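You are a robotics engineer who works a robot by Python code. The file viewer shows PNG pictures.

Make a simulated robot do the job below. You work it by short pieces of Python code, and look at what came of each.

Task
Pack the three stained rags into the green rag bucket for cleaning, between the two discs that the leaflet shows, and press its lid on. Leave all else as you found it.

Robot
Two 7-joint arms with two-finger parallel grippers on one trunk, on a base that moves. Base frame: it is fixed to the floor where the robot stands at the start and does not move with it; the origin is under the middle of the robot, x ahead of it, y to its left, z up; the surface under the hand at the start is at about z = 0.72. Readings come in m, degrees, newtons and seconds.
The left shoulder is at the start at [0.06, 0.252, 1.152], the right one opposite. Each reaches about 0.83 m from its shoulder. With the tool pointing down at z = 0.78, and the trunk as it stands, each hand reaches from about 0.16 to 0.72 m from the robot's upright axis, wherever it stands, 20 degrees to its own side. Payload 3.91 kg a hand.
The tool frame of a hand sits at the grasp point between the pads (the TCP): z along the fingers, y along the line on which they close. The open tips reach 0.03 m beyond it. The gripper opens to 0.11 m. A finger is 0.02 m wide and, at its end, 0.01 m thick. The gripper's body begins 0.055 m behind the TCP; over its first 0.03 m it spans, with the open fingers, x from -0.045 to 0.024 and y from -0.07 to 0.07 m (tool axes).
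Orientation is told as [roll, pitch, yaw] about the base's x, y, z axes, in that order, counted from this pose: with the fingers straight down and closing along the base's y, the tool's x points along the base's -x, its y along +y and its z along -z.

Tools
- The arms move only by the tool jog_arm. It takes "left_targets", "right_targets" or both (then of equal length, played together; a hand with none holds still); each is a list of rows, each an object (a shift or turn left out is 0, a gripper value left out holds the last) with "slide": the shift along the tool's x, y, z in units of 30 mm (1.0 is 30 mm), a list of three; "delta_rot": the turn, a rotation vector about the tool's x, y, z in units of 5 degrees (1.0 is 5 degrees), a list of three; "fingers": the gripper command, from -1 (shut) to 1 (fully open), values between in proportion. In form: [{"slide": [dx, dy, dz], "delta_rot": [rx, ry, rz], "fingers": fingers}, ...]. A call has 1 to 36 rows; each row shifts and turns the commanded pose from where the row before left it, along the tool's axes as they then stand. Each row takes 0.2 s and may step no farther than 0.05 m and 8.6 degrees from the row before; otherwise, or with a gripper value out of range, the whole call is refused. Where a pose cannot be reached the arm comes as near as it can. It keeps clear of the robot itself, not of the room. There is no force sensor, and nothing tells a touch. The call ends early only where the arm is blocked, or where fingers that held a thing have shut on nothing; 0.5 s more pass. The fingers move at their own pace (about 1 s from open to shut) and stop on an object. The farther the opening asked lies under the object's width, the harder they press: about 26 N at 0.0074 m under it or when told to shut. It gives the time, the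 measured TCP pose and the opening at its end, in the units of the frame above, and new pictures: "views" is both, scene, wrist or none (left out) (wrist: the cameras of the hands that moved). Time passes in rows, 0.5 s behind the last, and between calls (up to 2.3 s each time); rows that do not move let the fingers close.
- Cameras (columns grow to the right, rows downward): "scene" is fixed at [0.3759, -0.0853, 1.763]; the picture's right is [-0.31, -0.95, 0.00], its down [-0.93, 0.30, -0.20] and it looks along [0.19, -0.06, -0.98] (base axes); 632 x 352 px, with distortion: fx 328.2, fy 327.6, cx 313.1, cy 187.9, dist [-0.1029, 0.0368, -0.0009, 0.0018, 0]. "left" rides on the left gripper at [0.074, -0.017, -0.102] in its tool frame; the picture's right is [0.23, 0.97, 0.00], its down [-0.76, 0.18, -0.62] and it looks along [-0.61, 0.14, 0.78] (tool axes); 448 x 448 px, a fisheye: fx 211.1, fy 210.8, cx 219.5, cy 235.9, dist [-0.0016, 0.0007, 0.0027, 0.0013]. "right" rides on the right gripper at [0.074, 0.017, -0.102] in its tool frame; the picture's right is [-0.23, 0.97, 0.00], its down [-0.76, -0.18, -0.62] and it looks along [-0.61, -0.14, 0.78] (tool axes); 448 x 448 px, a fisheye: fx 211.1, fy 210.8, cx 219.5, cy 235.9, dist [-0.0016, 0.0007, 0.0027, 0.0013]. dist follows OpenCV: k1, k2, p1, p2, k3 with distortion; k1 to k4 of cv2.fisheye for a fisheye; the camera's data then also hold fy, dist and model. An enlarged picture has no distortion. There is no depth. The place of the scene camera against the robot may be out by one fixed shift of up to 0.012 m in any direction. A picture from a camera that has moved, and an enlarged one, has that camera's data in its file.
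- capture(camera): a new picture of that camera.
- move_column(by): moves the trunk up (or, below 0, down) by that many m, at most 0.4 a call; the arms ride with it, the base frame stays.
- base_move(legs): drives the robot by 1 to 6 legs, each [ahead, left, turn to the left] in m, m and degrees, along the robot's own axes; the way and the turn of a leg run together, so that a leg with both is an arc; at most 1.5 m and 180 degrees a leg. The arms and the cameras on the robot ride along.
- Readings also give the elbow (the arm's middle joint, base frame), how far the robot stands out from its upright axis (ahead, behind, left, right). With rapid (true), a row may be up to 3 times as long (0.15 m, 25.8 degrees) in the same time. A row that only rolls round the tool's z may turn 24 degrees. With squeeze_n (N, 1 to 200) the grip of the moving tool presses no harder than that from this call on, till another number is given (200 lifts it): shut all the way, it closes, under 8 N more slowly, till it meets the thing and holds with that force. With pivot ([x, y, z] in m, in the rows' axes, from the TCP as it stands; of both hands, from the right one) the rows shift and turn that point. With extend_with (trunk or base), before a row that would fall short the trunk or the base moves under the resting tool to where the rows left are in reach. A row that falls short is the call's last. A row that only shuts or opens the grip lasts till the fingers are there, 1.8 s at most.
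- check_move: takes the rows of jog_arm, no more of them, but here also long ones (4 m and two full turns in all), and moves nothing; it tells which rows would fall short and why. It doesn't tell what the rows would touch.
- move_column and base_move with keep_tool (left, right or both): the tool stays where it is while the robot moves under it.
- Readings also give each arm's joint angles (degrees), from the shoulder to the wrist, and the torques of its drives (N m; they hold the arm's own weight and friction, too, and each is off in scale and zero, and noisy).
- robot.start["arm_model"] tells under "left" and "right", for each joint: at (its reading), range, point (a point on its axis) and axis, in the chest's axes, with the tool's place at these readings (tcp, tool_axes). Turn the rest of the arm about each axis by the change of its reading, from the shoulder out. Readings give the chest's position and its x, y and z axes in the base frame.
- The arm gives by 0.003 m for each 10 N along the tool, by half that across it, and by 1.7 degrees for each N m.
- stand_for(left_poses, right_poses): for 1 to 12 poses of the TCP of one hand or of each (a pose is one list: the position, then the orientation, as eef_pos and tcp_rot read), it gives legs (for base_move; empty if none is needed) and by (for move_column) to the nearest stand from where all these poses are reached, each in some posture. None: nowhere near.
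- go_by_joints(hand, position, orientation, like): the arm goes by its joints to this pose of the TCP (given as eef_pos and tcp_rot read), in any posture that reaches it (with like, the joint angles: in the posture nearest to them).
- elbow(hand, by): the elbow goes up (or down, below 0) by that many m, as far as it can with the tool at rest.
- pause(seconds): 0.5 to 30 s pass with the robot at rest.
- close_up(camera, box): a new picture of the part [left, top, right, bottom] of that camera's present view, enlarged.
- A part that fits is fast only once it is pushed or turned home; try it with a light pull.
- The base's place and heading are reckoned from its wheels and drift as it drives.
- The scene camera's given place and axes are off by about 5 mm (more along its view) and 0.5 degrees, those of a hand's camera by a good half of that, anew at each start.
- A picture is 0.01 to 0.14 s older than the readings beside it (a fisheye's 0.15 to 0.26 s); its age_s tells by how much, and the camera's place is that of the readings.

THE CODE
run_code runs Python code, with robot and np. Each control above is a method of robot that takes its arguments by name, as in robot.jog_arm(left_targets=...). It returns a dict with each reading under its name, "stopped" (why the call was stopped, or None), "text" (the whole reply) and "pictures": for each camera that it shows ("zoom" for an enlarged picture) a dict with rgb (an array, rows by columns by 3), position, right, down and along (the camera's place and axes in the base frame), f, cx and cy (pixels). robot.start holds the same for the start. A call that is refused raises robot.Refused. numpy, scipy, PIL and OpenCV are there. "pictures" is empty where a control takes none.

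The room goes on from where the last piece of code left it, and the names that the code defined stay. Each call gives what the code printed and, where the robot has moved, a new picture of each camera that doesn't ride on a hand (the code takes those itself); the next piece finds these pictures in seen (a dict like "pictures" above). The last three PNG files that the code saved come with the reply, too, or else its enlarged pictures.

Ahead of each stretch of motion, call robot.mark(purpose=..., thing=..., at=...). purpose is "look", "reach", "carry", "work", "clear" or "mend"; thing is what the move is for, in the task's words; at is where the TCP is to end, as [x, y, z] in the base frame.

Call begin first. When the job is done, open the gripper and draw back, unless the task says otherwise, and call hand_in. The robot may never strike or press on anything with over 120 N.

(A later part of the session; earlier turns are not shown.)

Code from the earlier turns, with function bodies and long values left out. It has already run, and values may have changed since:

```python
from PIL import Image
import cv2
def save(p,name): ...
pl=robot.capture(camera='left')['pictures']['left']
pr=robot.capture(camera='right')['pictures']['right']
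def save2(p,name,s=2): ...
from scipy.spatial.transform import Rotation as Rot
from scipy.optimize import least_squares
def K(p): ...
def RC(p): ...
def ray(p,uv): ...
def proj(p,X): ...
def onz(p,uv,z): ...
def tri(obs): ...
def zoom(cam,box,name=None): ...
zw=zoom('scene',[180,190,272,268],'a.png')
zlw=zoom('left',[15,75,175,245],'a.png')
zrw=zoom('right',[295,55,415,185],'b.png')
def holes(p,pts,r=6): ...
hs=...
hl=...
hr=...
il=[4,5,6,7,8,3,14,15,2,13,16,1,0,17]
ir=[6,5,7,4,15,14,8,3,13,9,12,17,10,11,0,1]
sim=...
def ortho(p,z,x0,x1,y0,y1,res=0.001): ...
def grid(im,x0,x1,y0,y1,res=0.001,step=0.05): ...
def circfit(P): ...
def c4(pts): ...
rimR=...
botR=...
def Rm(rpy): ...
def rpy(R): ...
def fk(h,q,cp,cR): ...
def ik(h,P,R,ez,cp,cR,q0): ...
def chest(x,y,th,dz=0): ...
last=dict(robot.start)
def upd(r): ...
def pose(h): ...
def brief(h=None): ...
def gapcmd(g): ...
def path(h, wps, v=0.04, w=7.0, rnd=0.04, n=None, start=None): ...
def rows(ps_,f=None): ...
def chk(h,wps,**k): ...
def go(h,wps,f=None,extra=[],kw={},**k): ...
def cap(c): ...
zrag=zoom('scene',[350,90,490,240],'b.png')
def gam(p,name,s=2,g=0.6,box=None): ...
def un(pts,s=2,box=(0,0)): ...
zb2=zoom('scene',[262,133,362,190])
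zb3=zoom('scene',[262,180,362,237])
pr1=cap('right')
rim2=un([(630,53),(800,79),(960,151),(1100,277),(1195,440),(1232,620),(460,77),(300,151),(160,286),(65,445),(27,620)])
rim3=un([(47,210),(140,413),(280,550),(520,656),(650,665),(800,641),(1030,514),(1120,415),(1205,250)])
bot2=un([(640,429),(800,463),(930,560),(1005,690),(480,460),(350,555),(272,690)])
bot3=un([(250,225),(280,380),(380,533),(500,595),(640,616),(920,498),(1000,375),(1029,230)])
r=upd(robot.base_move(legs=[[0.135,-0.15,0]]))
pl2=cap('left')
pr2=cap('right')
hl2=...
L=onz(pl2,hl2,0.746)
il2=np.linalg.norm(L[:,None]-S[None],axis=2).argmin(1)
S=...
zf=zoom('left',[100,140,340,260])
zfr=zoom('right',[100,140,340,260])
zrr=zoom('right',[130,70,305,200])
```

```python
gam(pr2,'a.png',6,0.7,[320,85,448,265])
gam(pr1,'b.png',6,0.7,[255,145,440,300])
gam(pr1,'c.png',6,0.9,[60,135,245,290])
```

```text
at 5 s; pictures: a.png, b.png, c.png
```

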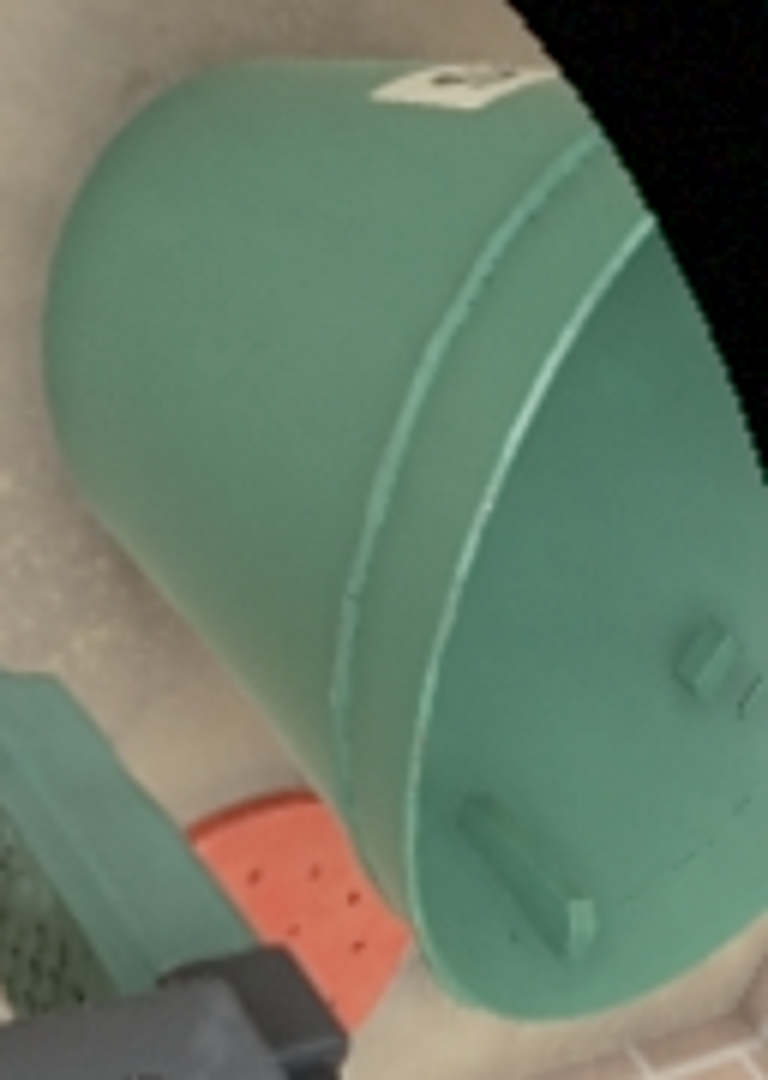

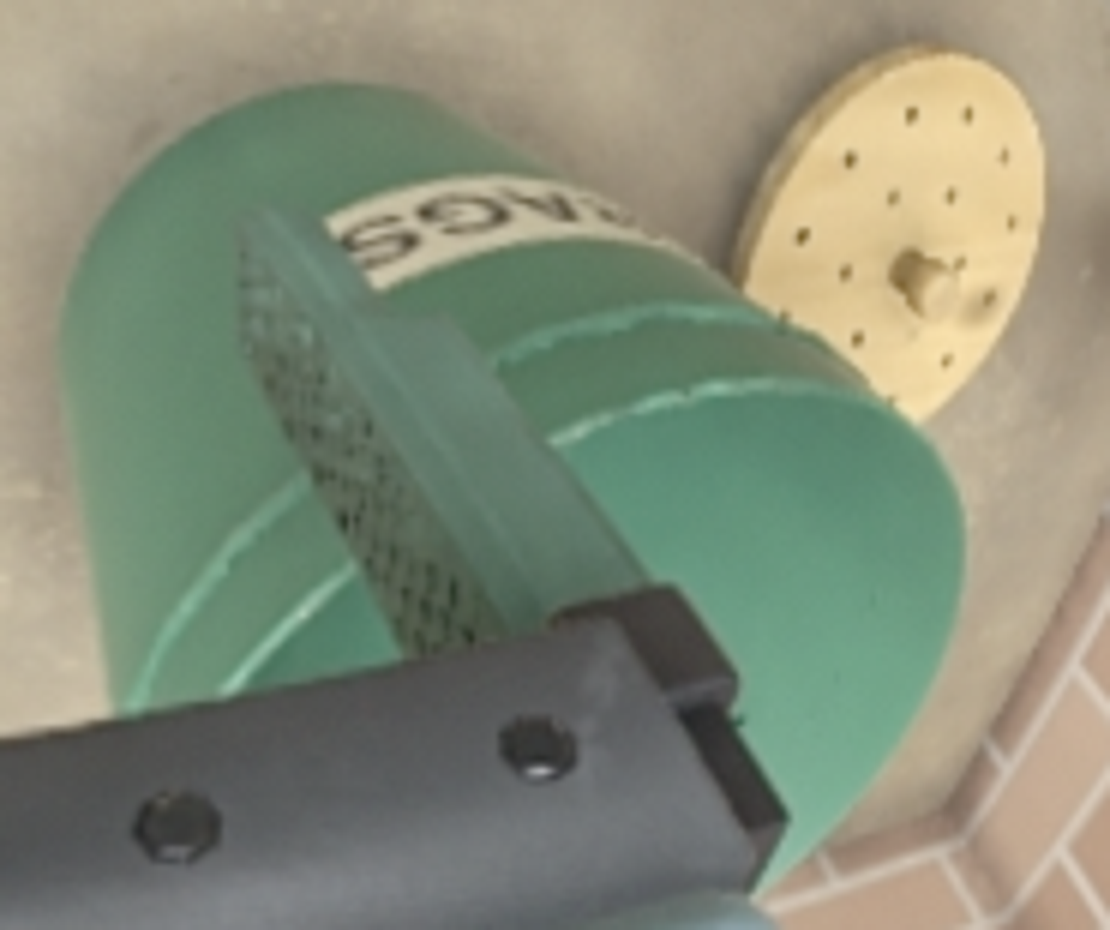

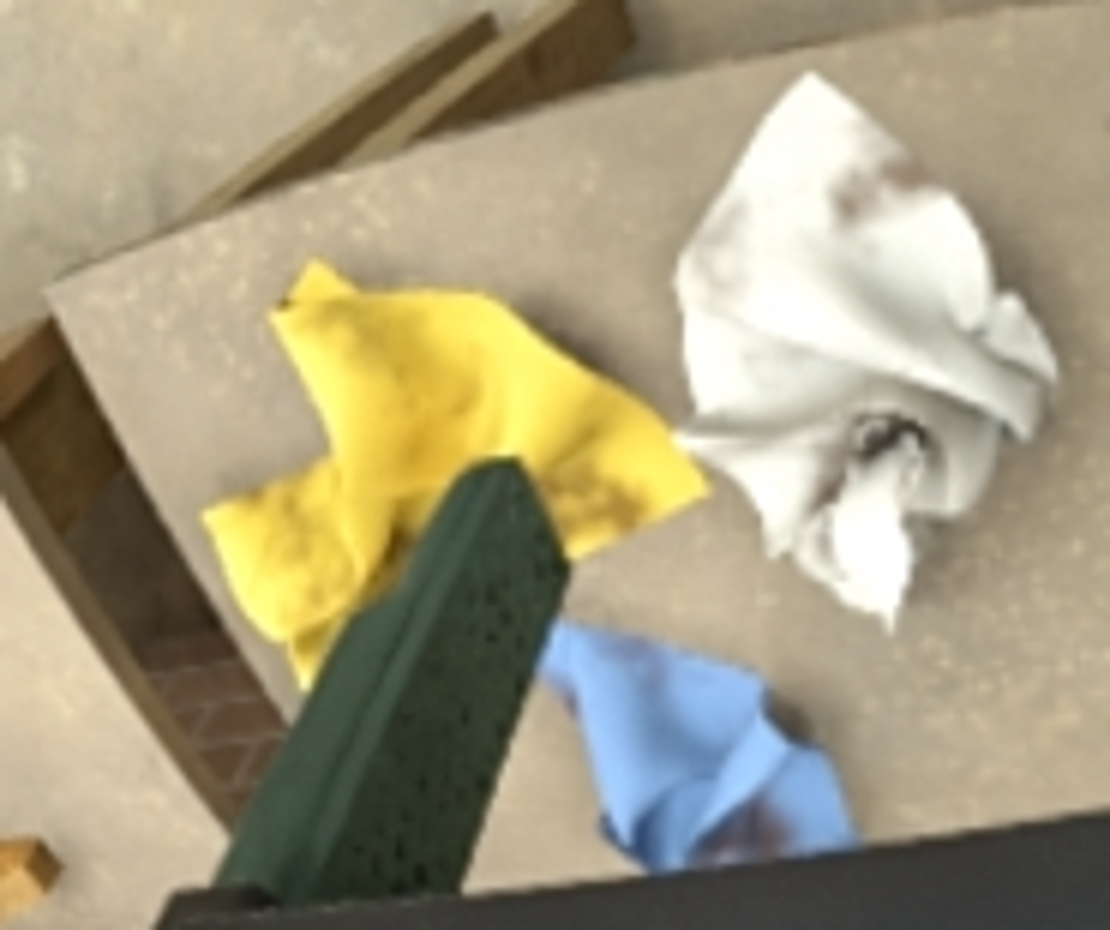

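```python
PAR={};PRI={};OBS=[]
def par(n,v,s=None):
    PAR[n]=np.atleast_1d(np.array(v,float)).copy()
    if s is not None: PRI[n]=(PAR[n].copy(),np.array(s,float))
d2r=np.pi/180
par('left',np.zeros(6),[.003]*3+[.3*d2r]*3);par('right',np.zeros(6),[.003]*3+[.3*d2r]*3);par('scene',np.zeros(6),[.008,.008,.012]+[.5*d2r]*3)
par('s0',np.zeros(3),[.003,.003,.3*d2r])
def cor(p,cam,stand=None,P=None,vid=None):
    P=P or PAR;q=dict(p);R=RC(p);d=P[cam].copy()
    if vid is not None: d=d+P[vid]
    pos=p['position']+R@d[:3];R=R@cv2.Rodrigues(d[3:])[0]
    if stand:
        s=P[stand];Rz=cv2.Rodrigues(np.array([0,0,s[2]]))[0];pos=Rz@pos+[s[0],s[1],0];R=Rz@R
    q['position']=pos;q['right'],q['down'],q['along']=R.T;return q
def add(p,cam,stand,vid,kind,fn,uv,sig=0.7):
    if vid and vid not in PAR: par(vid,np.zeros(6),[.0004]*3+[.06*d2r]*3)
    OBS.append(({k:v for k,v in p.items() if k!='rgb'},cam,stand,vid,kind,fn,ray(p,uv)@RC(p),sig/p['f']))
def resid(o,P):
    p,cam,stand,vid,kind,fn,dc,s=o;q=cor(p,cam,stand,P,vid);d=dc@RC(q).T;C=q['position']
    if kind=='pt':
        X=np.reshape(fn(P),(-1,3))-C;X/=np.linalg.norm(X,axis=1)[:,None];return (X-d/np.linalg.norm(d,axis=1)[:,None]).ravel()/s
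    cx,cy,z,r=fn(P);t=(z-C[2])/d[:,2];X=C+d*t[:,None];e=X[:,:2]-[cx,cy];rho=np.linalg.norm(e,axis=1);e=np.c_[e/rho[:,None],0*rho]
    n=np.cross(np.cross([0,0,1.],e),d);n/=np.linalg.norm(n,axis=1)[:,None]
    return (rho-r)*np.abs((n*e).sum(1))/t/s
def solve():
    names=list(PAR);sz=np.cumsum([0]+[len(PAR[n]) for n in names])
    unp=lambda x:{n:x[sz[i]:sz[i+1]] for i,n in enumerate(names)}
    def f(x):
        P=unp(x);return np.concatenate([resid(o,P) for o in OBS]+[(P[n]-PRI[n][0])/PRI[n][1] for n in PRI])
    s=least_squares(f,np.concatenate([PAR[n] for n in names]),loss='soft_l1',f_scale=2,x_scale=0.003,max_nfev=25)
    PAR.update(unp(s.x));sd=unp(np.sqrt(np.diag(np.linalg.pinv(s.jac.T@s.jac))))
    print('rms',[round(float(np.sqrt((resid(o,PAR)**2).mean())),1) for o in OBS]);return sd
def holepat(c,r):
    a=np.r_[c[3]-np.arange(12)*30*d2r,c[3]-15*d2r-np.arange(6)*60*d2r];rr=np.r_[[r[0]]*12,[r[1]]*6]
    return np.c_[c[0]+rr*np.cos(a),c[1]+rr*np.sin(a),[c[2]]*18]
par('wood',[.537,.153,.742,-17.3*d2r]);par('woodr',[.0755,.0403,.099]);par('wknob',[.768])
wh=lambda idx:(lambda P:holepat(P['wood'],P['woodr'])[list(idx)])
add(zw,'scene',None,None,'pt',wh(range(18)),hs,.5);add(zlw,'left','s0','l0','pt',wh(il),hl,1);add(zrw,'right','s0','r0','pt',wh(ir),hr,1);add(pl2,'left',None,'l2','pt',wh(il2),hl2,.4)
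b1=[255,145];b2=[320,85];b3=[60,135]
add(pr1,'right','s0','r1','pt',wh([3,4,5,6,7,8,13,14,15,1,11]),un([(803,236),(850,159),(912,114),(968,114),(1005,156),(1012,222),(846,272),(893,197),(951,196),(857,339),(947,360)],6,b1),.5)
OBS.pop();add(pr1,'right','s0','r1','pt',wh([3,4,5,6,7,8,13,14,15]),un([(803,236),(850,159),(912,114),(968,114),(1005,156),(1012,222),(846,272),(893,197),(951,196)],6,b1),.5)
wk=lambda P:[P['wood'][0],P['wood'][1],P['wknob'][0]]
add(zlw,'left','s0','l0','pt',wk,[(249,364)],2);add(zrw,'right','s0','r0','pt',wk,[(167,338)],2);add(pl2,'left',None,'l2','pt',wk,un([(470,118)]),1)
add(pl2,'left',None,'l2','c',lambda P:[*P['wood'][:3],P['woodr'][2]],un([(251,130),(270,220),(350,298),(465,324),(580,295),(650,222),(674,130)]),.7)
par('b',[.547,-.133]);par('rim',[.945,.126]);par('floor',[.722,.102]);par('lug',[.87,.104,.0125]);par('bang',[-2.2*d2r]);par('tz',[.718]);par('brb',[.105])
rimo=lambda P:[*P['b'],*P['rim']];rimm=lambda P:[*P['b'],P['rim'][0],P['rim'][1]-.0012];flo=lambda P:[*P['b'],*P['floor']];bou=lambda P:[*P['b'],P['tz'][0],P['brb'][0]]
add(zb2,'scene',None,None,'c',rimo,rim2,1.5);add(zb3,'scene',None,None,'c',rimo,rim3,3);add(pr,'right','s0','r0','c',rimo,rimR,.7)
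add(zb2,'scene',None,None,'c',flo,bot2,1.5);add(zb3,'scene',None,None,'c',flo,bot3,1.5);add(pr,'right','s0','r0','c',flo,botR,.7)
add(pr2,'right',None,'r2','c',rimm,un([(640,232),(570,330),(490,500),(432,680),(412,830),(420,930)],6,b2),.6)
add(pr2,'right',None,'r2','c',rimo,un([(470,1008),(540,1023),(640,998),(740,935)],6,b2),.6)
add(pr1,'right','s0','r1','c',rimm,un([(240,678),(310,603),(580,430),(680,394),(780,384),(860,398)],6,b1),.6)
add(pr1,'right','s0','r1','c',rimo,un([(945,462),(966,550),(940,675),(870,795),(790,872)],6,b1),.6)
add(pr2,'right',None,'r2','c',bou,un([(180,84),(100,155),(55,255),(42,350),(55,440)],6,b2),1)
add(pr1,'right','s0','r1','c',bou,un([(340,81),(250,98),(150,162),(85,245),(60,340)],6,b1),1)
def pol(P,a,r,t,z):
    a=P['bang'][0]+a*d2r;return [P['b'][0]+r*np.cos(a)-t*np.sin(a),P['b'][1]+r*np.sin(a)+t*np.cos(a),z]
lug=lambda L:(lambda P:[pol(P,a,P['lug'][1],s*P['lug'][2],P['lug'][0]) for a,s in L])
add(zb2,'scene',None,None,'pt',lug([(60,-1),(60,1),(-60,1),(-60,-1)]),un([(201,526),(173,627),(914,335),(988,403)]),1.5)
add(zb3,'scene',None,None,'pt',lug([(180,-1),(180,1)]),un([(708,570),(812,541)]),1.5);add(pr,'right','s0','r0','pt',lug([(180,-1),(180,1)]),c4([(559,205),(460,236)]),.7)
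# free points: scene(zrag), pr1, stand-1 zooms
FP={'yc':((544,410),(711,490),(zrr,(508,583))),'ye':((860,387),(203,517),(zrr,(32,578))),'yt':(None,(315,259),(zrr,(162,293))),'wt':(None,(810,70),(zrr,(661,93))),
    'ws':((567,454),(672,436),(zrr,(498,503))),'bc':((668,300),None,(zrr,(315,728))),'lf':((213,115),None,(zfr,(735,611))),'wp':((517,389),(772,556),(zrr,(567,626)))}
for n,(a,b,(pz,c)) in FP.items():
    par(n,onz(pz,un([c]),.725));fn=(lambda n:lambda P:P[n])(n)
    if a: add(zrag,'scene',None,None,'pt',fn,un([a]),1)
    if b: add(pr1,'right','s0','r1','pt',fn,un([b],6,b3),.7)
    add(pz,'right',None,'r2','pt',fn,un([c]),1)
par('spot',[.575,.352]);sp=lambda P:[*P['spot'],P['tz'][0]]
add(pl,'left','s0','l0','pt',sp,un([(462.5,425)]));add(pl2,'left',None,'l2','pt',sp,un([(737,310)]));add(zrw,'right','s0','r0','pt',sp,[(298,329)],1)
par('tip',[.01,.03],[.001,.001])
def tips(h,L):
    Pp,R=pose(h);g=last[h+'_finger_gap']/2
    return lambda P:Pp+np.array([[x*P['tip'][0],y*g,P['tip'][1]] for x,y in L])@R.T
add(zf,'left',None,None,'pt',tips('left',[(1,-1),(-1,-1),(1,1),(-1,1)]),un([(191,390),(193,463),(688,499),(652,562)]),1.5)
add(zfr,'right',None,None,'pt',tips('right',[(1,-1),(-1,-1),(1,1),(-1,1)]),un([(212,506),(245,569),(689,406),(688,478)]),1.5)
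sd=solve()
for n in PAR: print(n,PAR[n],sd[n])
```

```text
rms [0.1, 0.8, 0.6, 0.2, 0.3, 0.6, 0.3, 0.3, 1.1, 0.7, 0.6, 1.3, 0.4, 1.1, 0.4, 0.4, 0.4, 0.4, 0.8, 0.1, 0.2, 0.2, 0.2, 0.3, 0.2, 0.2, 0.1, 0.2, 0.3, 0.2, 0.1, 0.1, 0.1, 0.0, 0.2, 0.1, 0.1, 0.0, 0.0, 0.0, 0.0, 0.5, 0.5, 0.4, 0.4, 0.4, 0.2, 0.5, 0.4]
left [-0.0005 -0.0001  0.0044 -0.0041  0.0008 -0.0035] [0.0006 0.0009 0.0011 0.0043 0.0029 0.0026]
right [-0.0017 -0.0014  0.0006  0.0007  0.0057 -0.0016] [0.0005 0.0008 0.0011 0.0022 0.0018 0.0016]
scene [-0.0007 -0.0132  0.0053 -0.0104 -0.0047  0.0022] [0.0017 0.0023 0.0018 0.0023 0.0015 0.0018]
s0 [ 0.0049 -0.0029 -0.0001] [0.0006 0.0013 0.0021]
wood [ 0.5418  0.1534  0.7452 -0.3046] [0.0007 0.0007 0.0014 0.0021]
woodr [0.075  0.04   0.0996] [0.0002 0.0001 0.0005]
wknob [0.7687] [0.003]
l0 [ 0.     -0.     -0.     -0.     -0.      0.0002] [0.0004 0.0004 0.0004 0.001  0.001  0.001 ]
r0 [-0.0003 -0.0001 -0.      0.0005  0.0001 -0.0008] [0.0004 0.0004 0.0004 0.001  0.0009 0.001 ]
l2 [ 0.0001  0.0001  0.0001 -0.0002  0.0001 -0.0002] [0.0004 0.0004 0.0004 0.001  0.001  0.001 ]
r1 [ 0.0002  0.0004 -0.0001 -0.001   0.0002  0.001 ] [0.0004 0.0004 0.0004 0.0011 0.0009 0.0011]
b [ 0.5514 -0.1333] [0.0007 0.0006]
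rim [0.9474 0.1248] [0.0012 0.0003]
floor [0.7178 0.1023] [0.0026 0.0004]
lug [0.8826 0.1029 0.0118] [0.002  0.0004 0.0003]
bang [-0.0401] [0.0031]
tz [0.7175] [0.0022]
brb [0.1055] [0.0012]
r2 [-0.0001 -0.0003  0.      0.0005 -0.0002 -0.0004] [0.0004 0.0004 0.0004 0.001  0.001  0.001 ]
yc [ 0.5272 -0.4358  0.7182] [0.0016 0.0012 0.0041]
ye [ 0.4724 -0.649   0.7359] [0.0016 0.0037 0.006 ]
yt [ 0.3909 -0.5502  0.7178] [0.0014 0.0022 0.0053]
wt [ 0.3792 -0.3529  0.7178] [0.0013 0.0012 0.0043]
ws [ 0.4896 -0.434   0.7379] [0.0014 0.0011 0.0038]
bc [ 0.576  -0.5507  0.7202] [0.0029 0.0031 0.0085]
lf [ 0.813  -0.281   0.7237] [0.0027 0.0014 0.004 ]
wp [ 0.5436 -0.4127  0.748 ] [0.0016 0.0011 0.0036]
spot [0.5785 0.3478] [0.0013 0.0015]
tip [0.0091 0.0295] [0.0003 0.001 ]
at 5 s; pictures: none, as the robot has not moved
```

```python
T=[0.5418,0.1534,0.7795]
robot.mark(purpose='reach',thing='wooden disc',at=T)
go('left',[([T[0],T[1],0.84],[0,0,-25]),(T,[0,0,-25])],f=gapcmd(0.065),v=0.03,rnd=0.03)
pl3=cap('left');gam(pl3,'a.png',2,0.9)
q=cor(pl3,'left');uv=proj(q,holepat(PAR['wood'],PAR['woodr']));print(uv*2+.5)
```

```text
left [0.5427, 0.1518, 0.7786] [-0.1, 0.0, -25.1] gap 0.0648 elb [0.3086, 0.3525, 0.9694] 
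   q [50.2, 54.0, -43.4, 115.3, 55.6, -92.9, 20.3] tq [8.53, 5.26, 4.61, 2.82, -0.28, -0.24, -0.15]
t 6.7 stopped None base [0.1422, -0.157, -0.1] chest [0.1817, -0.1557, 1.1619]
[[428.1502 546.1251]
 [347.5702 524.971 ]
 [281.3254 473.3408]
 [245.2953 393.5518]
 [260.2282 296.4546]
 [342.2624 212.5265]
 [472.8283 188.5376]
 [588.9548 241.5708]
 [642.8025 335.4697]
 [634.5388 427.5581]
 [584.3365 496.755 ]
 [510.9024 536.6724]
 [410.1564 485.9986]
 [338.9482 422.4212]
 [367.7711 325.042 ]
 [491.0718 305.5509]
 [556.1926 392.4064]
 [507.804  473.8496]]
at 7 s; pictures: scene, a.png
```

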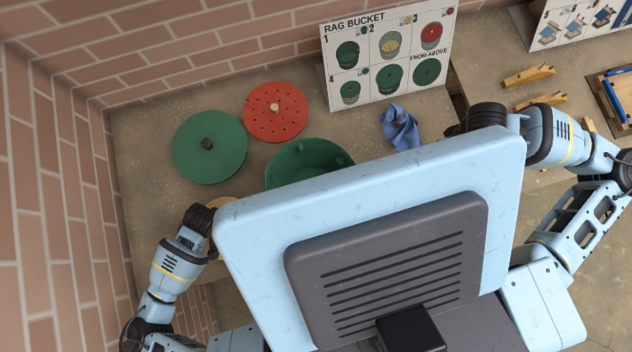

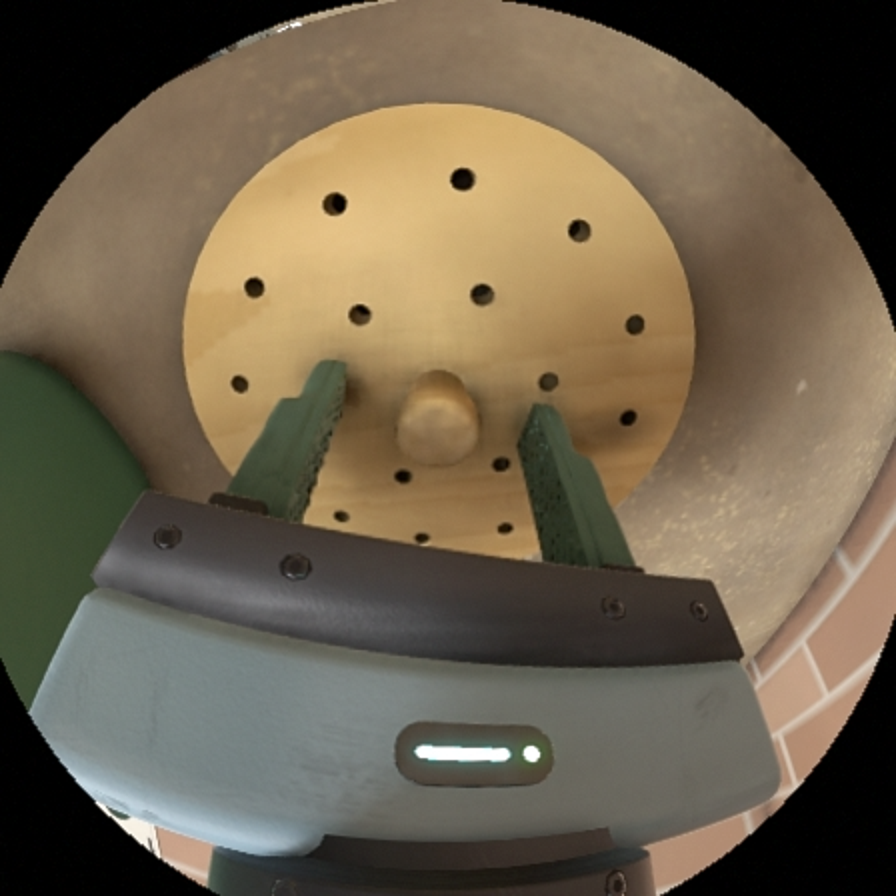

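```python
pl3b=cap('left');print(pl3['position'],pl3b['position'])
i3=[1,3,4,5,6,7,8,9,11,12,14,15,16,17]
g3=un([(341,516),(239,384),(254,287),(335,204),(463,179),(579,230),(635,325),(628,418),(505,528),(403,476),(360,314),(482,294),(548,382),(501,464)])
def discpose(p,cam,h,idx,uv,pat):
    q=cor(p,cam);n=ray(p,uv)@RC(p);n=n[:,:2]/n[:,2:]
    ok,rv,tv=cv2.solvePnP(pat[idx],n,np.eye(3),None,flags=cv2.SOLVEPNP_IPPE)
    rv,tv=cv2.solvePnPRefineLM(pat[idx],n,np.eye(3),None,rv,tv)
    X=q['position']+RC(q)@tv.ravel();R=RC(q)@cv2.Rodrigues(rv)[0]
    P,Rt=pose(h);print('centre',X,'rpy',Rot.from_matrix(R).as_euler('xyz',degrees=True),'in tool',Rt.T@(X-P));return X,R
wpat=holepat([0,0,0,0],[.075,.04])
for p in(pl3,pl3b):
    h3=holes(p,g3,7);discpose(p,'left','left',i3,h3,wpat)
```

```text
[0.4656 0.1679 0.8795] [0.4656 0.1679 0.8795]
centre [0.5383 0.1512 0.743 ] rpy [ -0.4875  -0.6202 -17.5682] in tool [ 0.0037 -0.0024  0.0356]
centre [0.5383 0.1512 0.743 ] rpy [ -0.4825  -0.6252 -17.5684] in tool [ 0.0037 -0.0024  0.0356]
at 7 s; pictures: none, as the robot has not moved
```

```python
robot.mark(purpose='reach',thing='wooden disc',at=[0.5383,0.1512,0.7766])
r=upd(robot.jog_arm(left_targets=[{'slide':[0.0037/.03,-0.0024/.03,0.002/.03],'fingers':gapcmd(0.045)},{'fingers':-1}]));brief('left')
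p=cap('left');gam(p,'a.png',1,0.9)
assert 0.018<last['left_finger_gap']<0.032
P,_=pose('left');T=[0.550,-0.133,1.03]
robot.mark(purpose='carry',thing='wooden disc',at=[0.550,-0.133,0.78])
go('left',[([P[0],P[1]-0.01,1.035],[0,0,-35]),(T,[0,0,-55])],rnd=0.06)
pl4=cap('left');gam(pl4,'b.png',2,0.75);pr4=cap('right');gam(pr4,'c.png',2,0.9)
```

```text
left [0.5372, 0.1518, 0.7781] [0.1, 0.1, -25.2] gap 0.0252 elb [0.3051, 0.3573, 0.9718] 
   q [49.6, 54.4, -43.4, 116.1, 55.3, -92.6, 20.7] tq [8.82, 5.38, 4.47, 2.77, -0.18, -0.03, -0.16]
t 7.6 stopped None base [0.1422, -0.157, -0.1] chest [0.1816, -0.1557, 1.1619]
left [0.5381, 0.1474, 0.9074] [0.1, 0.1, -29.7] gap 0.0 elb [0.34, 0.3734, 1.0304] 
   q [67.9, 59.8, -44.7, 125.5, 73.1, -104.3, 24.8] tq [8.76, 4.35, 4.78, 1.43, -0.21, -0.24, -0.22]
t 8.9 stopped stopped in row 5 (left hand): the held thing left the tool; the commanded pose is now the measured one base [0.1422, -0.157, -0.1] chest [0.1817, -0.1558, 1.1615]
time: 8.9
left_eef_pos: [0.5381, 0.1474, 0.9074]
left_tcp_rot: [0.1, 0.1, -29.7]
left_finger_gap: 0.0
left_joint angles: [67.9, 59.8, -44.7, 125.5, 73.1, -104.3, 24.8]
left_joint torques: [8.76, 4.35, 4.78, 1.43, -0.21, -0.24, -0.22]
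left_elbow: [0.34, 0.3734, 1.0304]
right_eef_pos: [0.5006, -0.4534, 1.0209]
right_tcp_rot: [0.0, -0.1, 0.1]
right_finger_gap: 0.1101
right_joint angles: [110.7, 70.2, -72.8, 133.4, -82.2, 100.4, -116.3]
right_joint torques: [10.07, -1.51, 6.59, -0.99, -0.12, -0.06, -0.2]
right_elbow: [0.3414, -0.7076, 1.1515]
left joints allow a turn about the tool's z of: [200.0, -150.0]
trunk travel left (down, up): [-0.416, 0.099]
robot x, y, heading: [0.1422, -0.157, -0.1]
stands out: [0.45, 0.284, 0.607, 0.625]
chest position: [0.1817, -0.1558, 1.1615]
chest axes: [[0.905, 0.0014, -0.4254], [-0.0015, 1.0, 0.0001], [0.4254, 0.0006, 0.905]]
stopped in row 5 (left hand): the held thing left the tool; the commanded pose is now the measured one
at 9 s; pictures: scene, a.png, b.png, c.png
```

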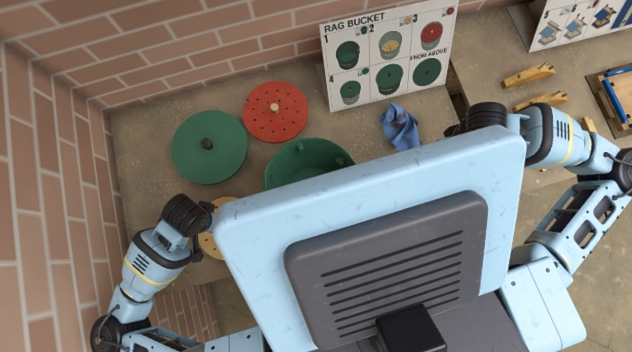

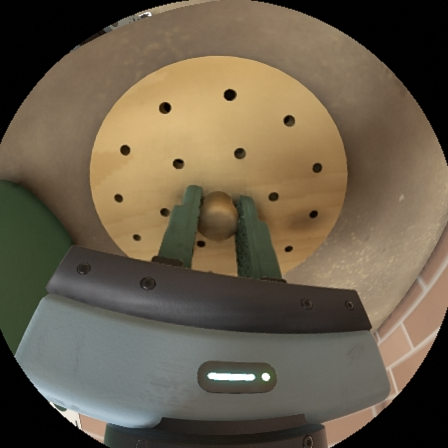

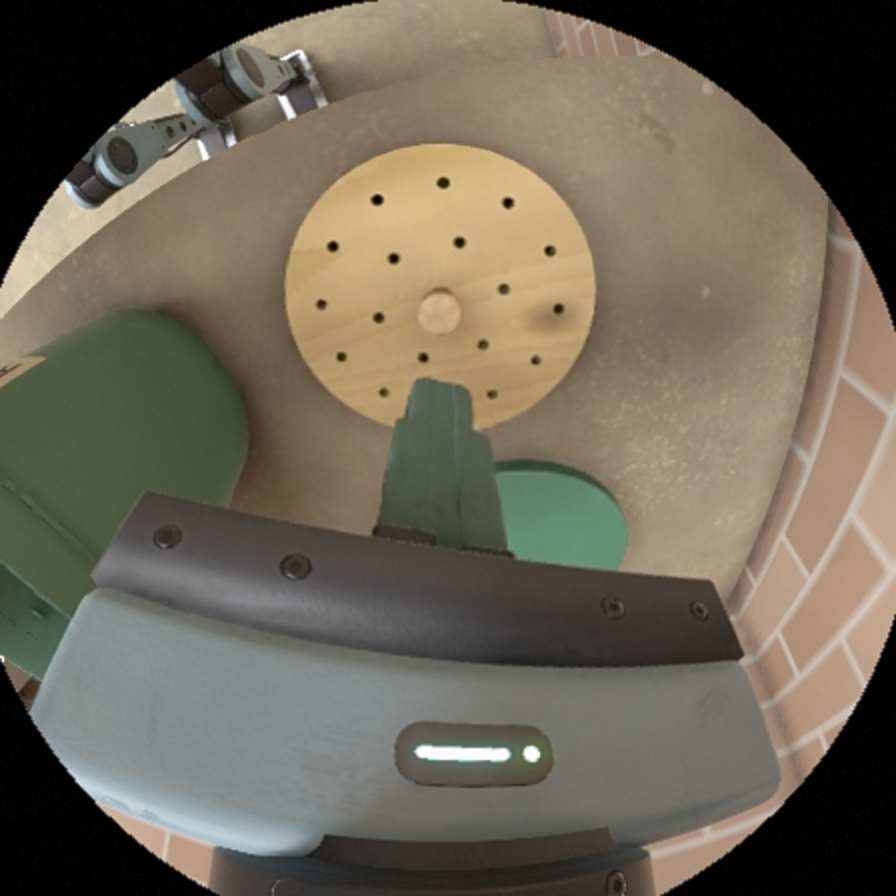

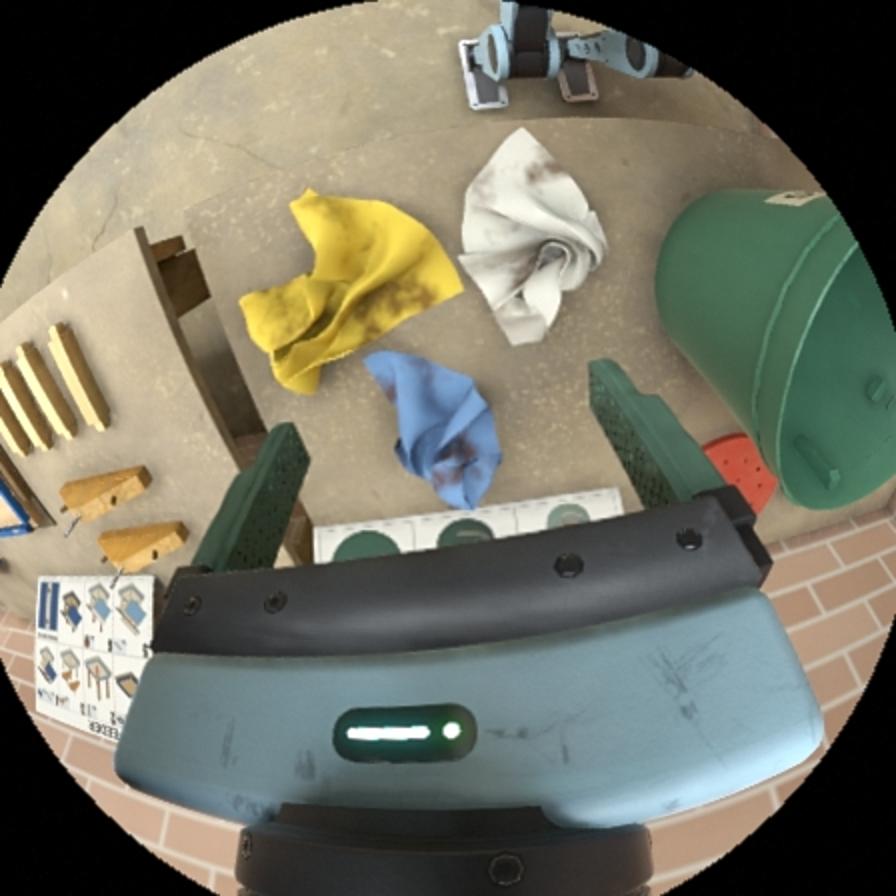

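```python
pgrip=p
gam(pgrip,'a.png',7,0.7,[155,160,290,290])
zk1=zoom('left',[195,130,245,180]);gam(zk1,'b.png',2,0.9)
q=cor(pl4,'left');uv=proj(q,holepat([0.5383,0.1512,0.743,-17.57*d2r],[.075,.04]))
i4=[1,2,3,4,5,6,7,8,9,10,12,13,14,15,16,17]
g4=un([(384,392),(341,357),(321,304),(333,246),(377,200),(443,183),(508,203),(550,250),(558,309),(536,360),(492,394),(423,357),(378,317),(394,258),(459,242),(503,289),(483,344)])
i4=np.linalg.norm(g4[:,None]-uv[None],axis=2).argmin(1);print(i4)
h4=holes(pl4,g4,5);discpose(pl4,'left','left',i4,h4,wpat)
print(tri([(cor(pl3,'left'),un([(438,430)])[0]),(cor(pl4,'left'),un([(439,314)])[0])]))
gam(zlw,'c.png',8,0.8,[205,320,305,400])
```

```text
[ 1  2  3  4  5  6  7  8  9 10 11 12 13 14 15 16 17]
centre [0.5367 0.1482 0.7478] rpy [ -0.1847   0.7411 -17.672 ] in tool [ 0.0013 -0.0003  0.1596]
(array([0.5401, 0.1488, 0.7623]), [0.0022240340804338607, 0.0022240340804338845])
at 9 s; pictures: a.png, b.png, c.png
```

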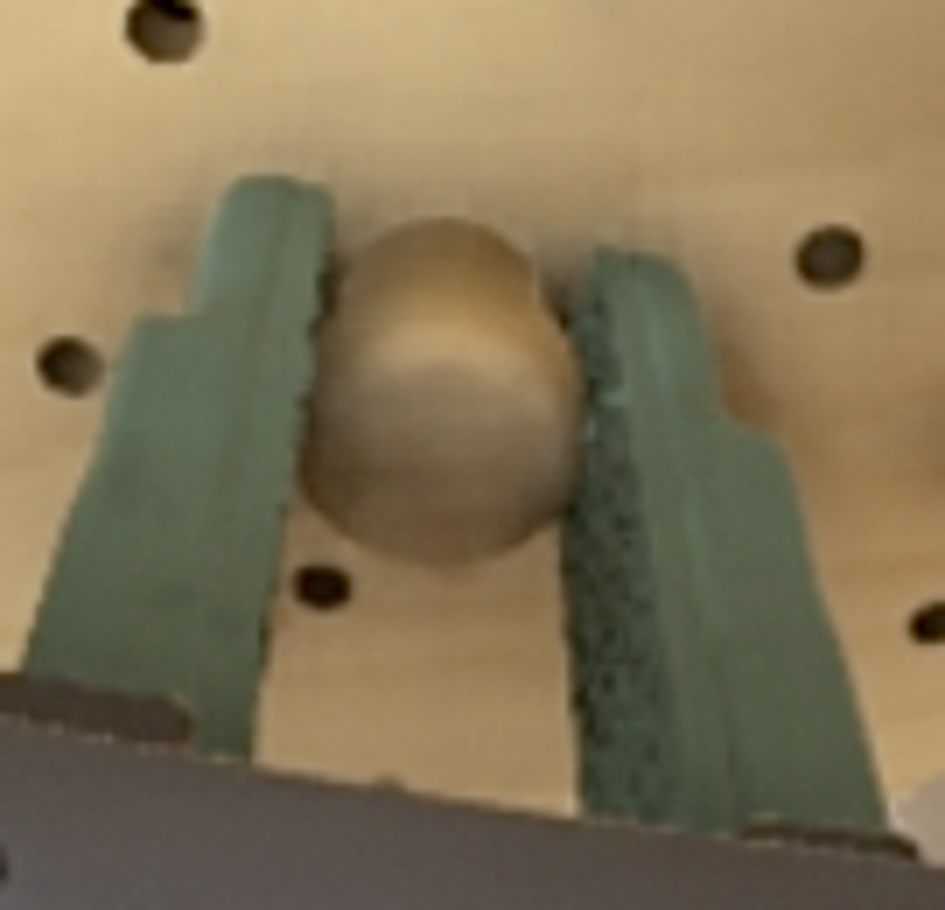

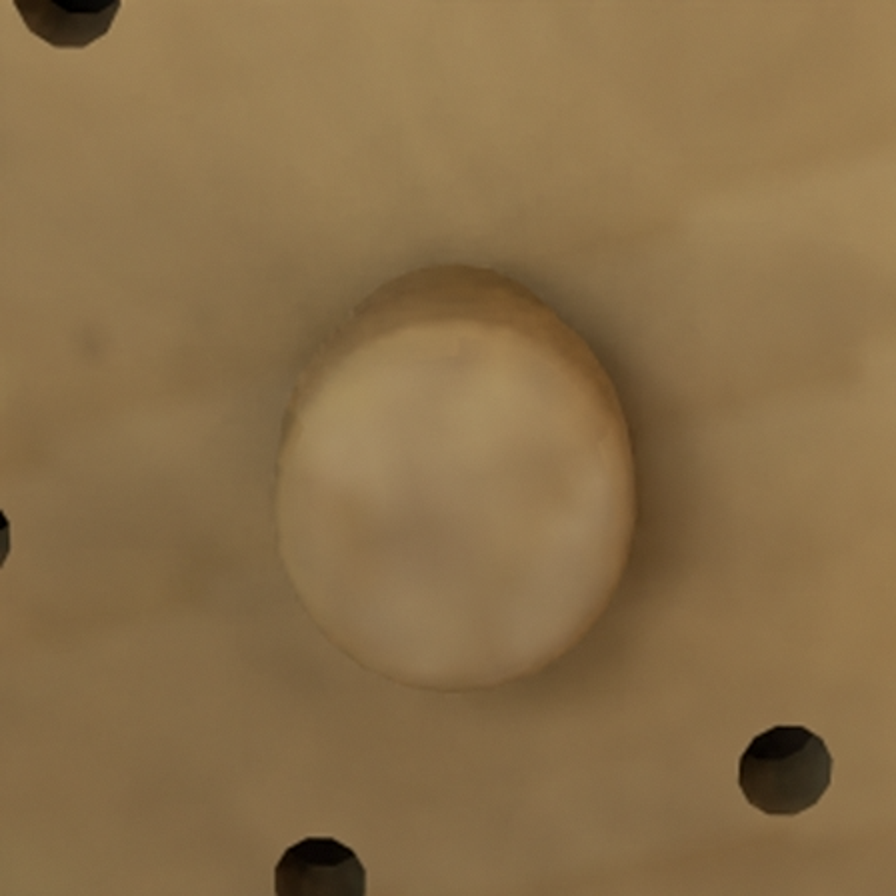

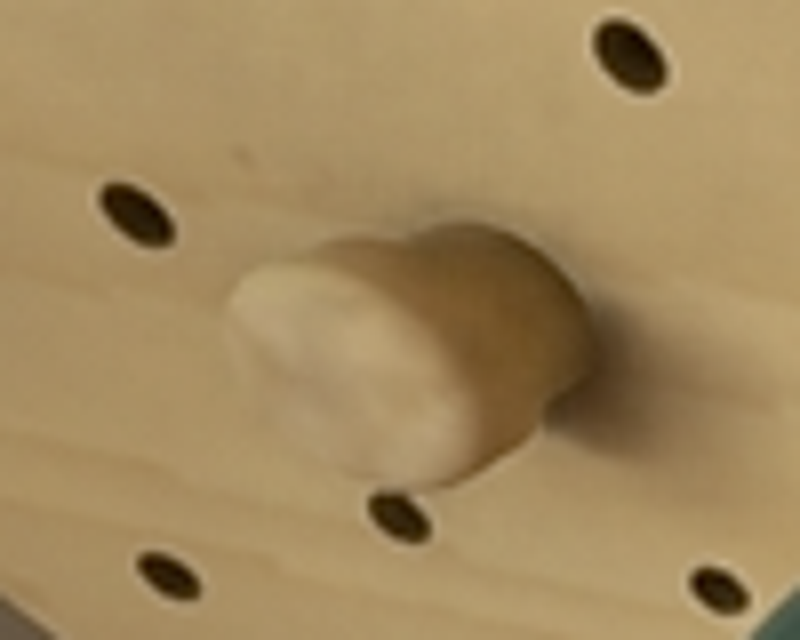

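```python
def pnp(p,cam,idx,uv,pat):
    q=cor(p,cam);n=ray(p,uv)@RC(p);n=n[:,:2]/n[:,2:]
    ok,rv,tv=cv2.solvePnP(pat[idx],n,np.eye(3),None,flags=cv2.SOLVEPNP_IPPE)
    rv,tv=cv2.solvePnPRefineLM(pat[idx],n,np.eye(3),None,rv,tv)
    return q['position']+RC(q)@tv.ravel(),RC(q)@cv2.Rodrigues(rv)[0]
ig=[3,4,5,6,7,8,9,14,15,16]
hg=holes(pgrip,[(118,198),(125,150),(165,108),(230,95),(289,120),(317,168),(313,214),(178,163),(239,153),(273,196)],6)
X,R=pnp(pgrip,'left',ig,hg,wpat);Pg=np.array([0.5372,0.1518,0.7781]);Rg=Rm([0.1,0.1,-25.2]);print(X,Rot.from_matrix(R).as_euler('xyz',degrees=True),Rg.T@(X-Pg))
def circ(c,r,R=np.eye(3),n=90):
    a=np.linspace(0,2*np.pi,n);return np.array(c)+np.c_[r*np.cos(a),r*np.sin(a),0*a]@R.T
def over(p,q,lines,name,s=2,g=0.7,box=None):
    im=np.asarray(p['rgb']).astype(float)
    if box: im=im[box[1]:box[3],box[0]:box[2]]
    im=cv2.resize((255*(im/255)**g).astype(np.uint8),None,fx=s,fy=s,interpolation=cv2.INTER_CUBIC)
    cols=[(255,0,0),(0,0,255),(255,255,0),(255,0,255),(0,255,255),(255,255,255)]
    for k,Lx in enumerate(lines):
        uv=(proj(q,Lx)-(box[:2] if box else 0)+.5)*s-.5
        cv2.polylines(im,[np.round(np.clip(uv,-1e4,1e4)*8).astype(np.int32)],False,cols[k%6],1,cv2.LINE_AA,3)
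    Image.fromarray(im).save(name)
pad=lambda sgn:Pg+np.array([[.0095,sgn*.0126,0],[.0095,sgn*.0126,.03],[-.0095,sgn*.0126,.03],[-.0095,sgn*.0126,0]])@Rg.T
over(pgrip,cor(pgrip,'left'),[circ(X,.01,R),circ(X+R[:,2]*.01,.013,R),circ(X+R[:,2]*.022,.013,R),pad(1),pad(-1)],'a.png',7,0.7,[155,160,290,290])
X0,R0_=pnp(zlw,'left',il,hl,wpat)
over(zlw,cor(zlw,'left'),[circ(X0,.01,R0_),circ(X0+R0_[:,2]*.01,.013,R0_),circ(X0+R0_[:,2]*.022,.013,R0_)],'b.png',8,0.8,[205,320,305,400])
zw2=zoom('scene',[180,190,272,268])
Image.fromarray(np.vstack([zw['rgb'],zw2['rgb']]).astype(np.uint8)).save('c.png')
```

```text
[0.539  0.1508 0.7451] [  0.0553   0.1481 -17.2828] [-0.0022 -0.0002  0.033 ]
at 9 s; pictures: a.png, b.png, c.png
```

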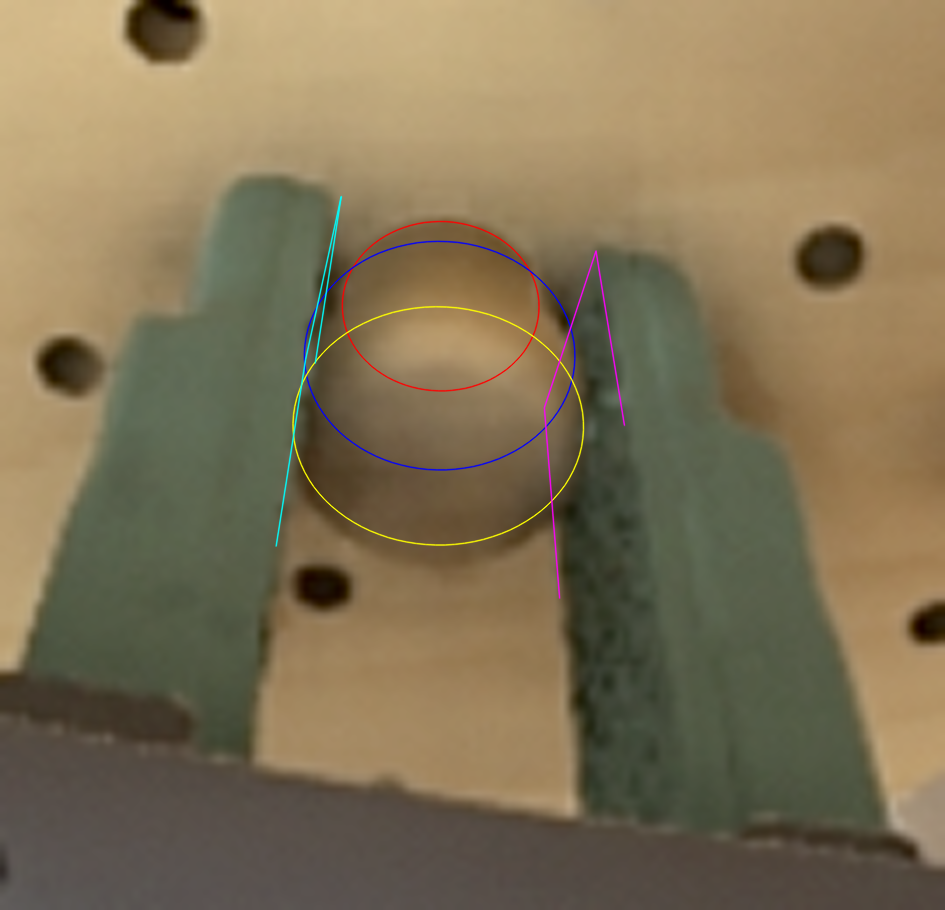

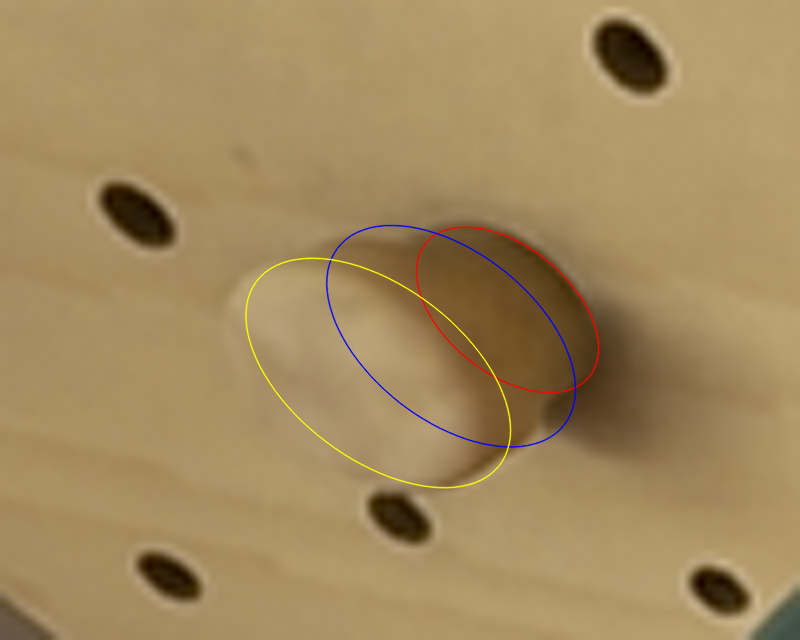

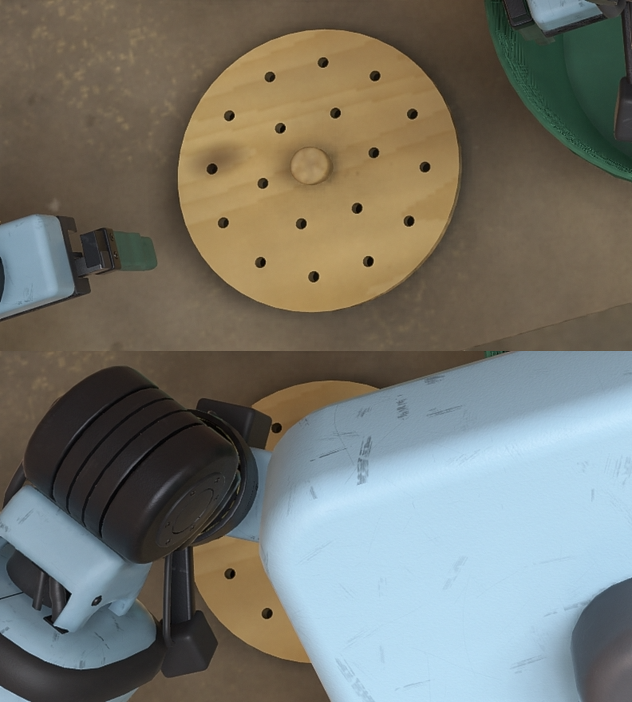

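```python
T=[0.5375,0.1478,0.7772]
robot.mark(purpose='mend',thing='wooden disc',at=T)
go('left',[(T,[0,0,-30])],f=gapcmd(0.06),v=0.03)
def woodnow(guess,ang,h='left',p=None,r=6,excl=()):
    p=p or cap(h);q=cor(p,h);uv=proj(q,holepat([*guess,ang*d2r],[.075,.04]))
    idx=[i for i in range(18) if i not in excl]
    return p,uv
pl5=cap('left');gam(pl5,'a.png',2,0.9)
uv=proj(cor(pl5,'left'),holepat([0.5372,0.1478,0.745,-17.6*d2r],[.075,.04]));i5=[3,4,5,6,7,8,9,12,14,15,17]
h5=holes(pl5,uv[i5],8);print((h5-uv[i5]).round(1).tolist());discpose(pl5,'left','left',i5,h5,wpat)
```

```text
left [0.5384, 0.1477, 0.7785] [0.1, -0.1, -30.1] gap 0.0599 elb [0.3153, 0.3631, 0.9882] 
   q [55.7, 56.8, -51.7, 116.3, 57.6, -89.0, 19.0] tq [8.16, 5.55, 4.35, 2.45, -0.13, -0.06, -0.2]
t 10.5 stopped None base [0.1423, -0.157, -0.1] chest [0.1818, -0.1557, 1.1615]
[[3.2, -1.7], [3.7, -0.5], [3.1, 0.7], [1.2, 1.5], [-0.6, 0.7], [-1.2, -0.7], [-1.4, -1.5], [1.5, -2.6], [2.4, -0.9], [0.8, -0.5], [6.1, -1.6]]
centre [0.5383 0.1488 0.7413] rpy [  0.093   -0.5633 -17.2824] in tool [0.0007 0.0008 0.0372]
at 10 s; pictures: scene, a.png
```

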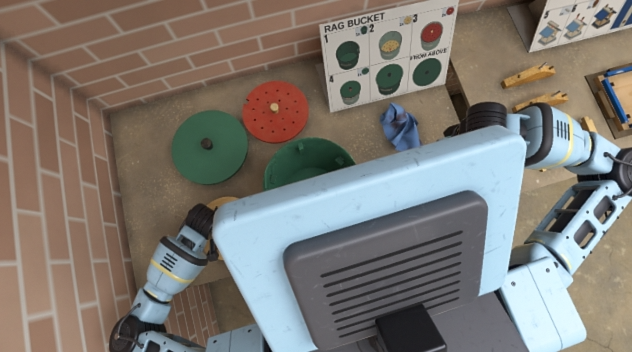

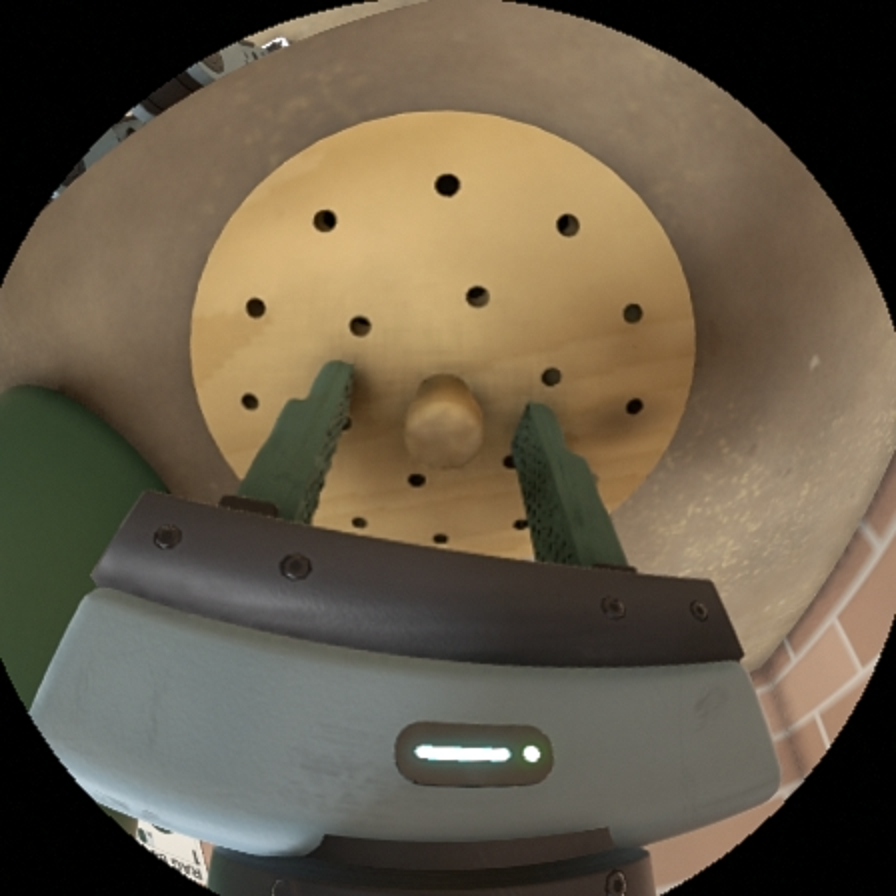

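```python
X,R=discpose(pl5,'left','left',i5[:-1],h5[:-1],wpat);P,Rt=pose('left');d=Rt.T@(X-P)
dz=min(d[2]-0.032,0.005)
r=upd(robot.jog_arm(left_targets=[{'slide':[d[0]/.03,d[1]/.03,dz/.03],'fingers':gapcmd(0.04)},{'fingers':-1},{},{}]));brief('left')
pg2=cap('left');gam(pg2,'a.png',4,0.7,[155,160,290,290])
robot.mark(purpose='carry',thing='wooden disc',at=[0.550,-0.133,0.78])
r=upd(robot.jog_arm(left_targets=[{'slide':[0,0,-s/.03],'fingers':-1} for s in(.003,.006,.008,.008)]));brief('left')
pl6=cap('left');gam(pl6,'b.png',2,0.9)
```

```text
centre [0.5383 0.1484 0.7408] rpy [  0.0719   0.1385 -17.5214] in tool [0.0005 0.0005 0.0377]
left [0.5385, 0.1498, 0.7775] [0.0, -0.3, -29.9] gap 0.0248 elb [0.3149, 0.3644, 0.9917] 
   q [55.5, 57.1, -51.5, 116.1, 57.8, -88.6, 18.6] tq [5.09, 4.91, 1.8, 1.15, -0.31, 0.19, -0.19]
t 11.7 stopped None base [0.1422, -0.157, -0.1] chest [0.1798, -0.1555, 1.1619]
left [0.538, 0.1496, 0.797] [0.0, -0.2, -30.0] gap 0.0248 elb [0.3172, 0.3682, 0.9974] 
   q [56.7, 57.9, -50.3, 118.4, 59.7, -91.0, 19.6] tq [9.95, 5.75, 5.44, 2.51, -0.12, -0.29, -0.19]
t 13.0 stopped None base [0.1422, -0.157, -0.1] chest [0.1811, -0.1557, 1.1616]
at 13 s; pictures: scene, a.png, b.png
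```

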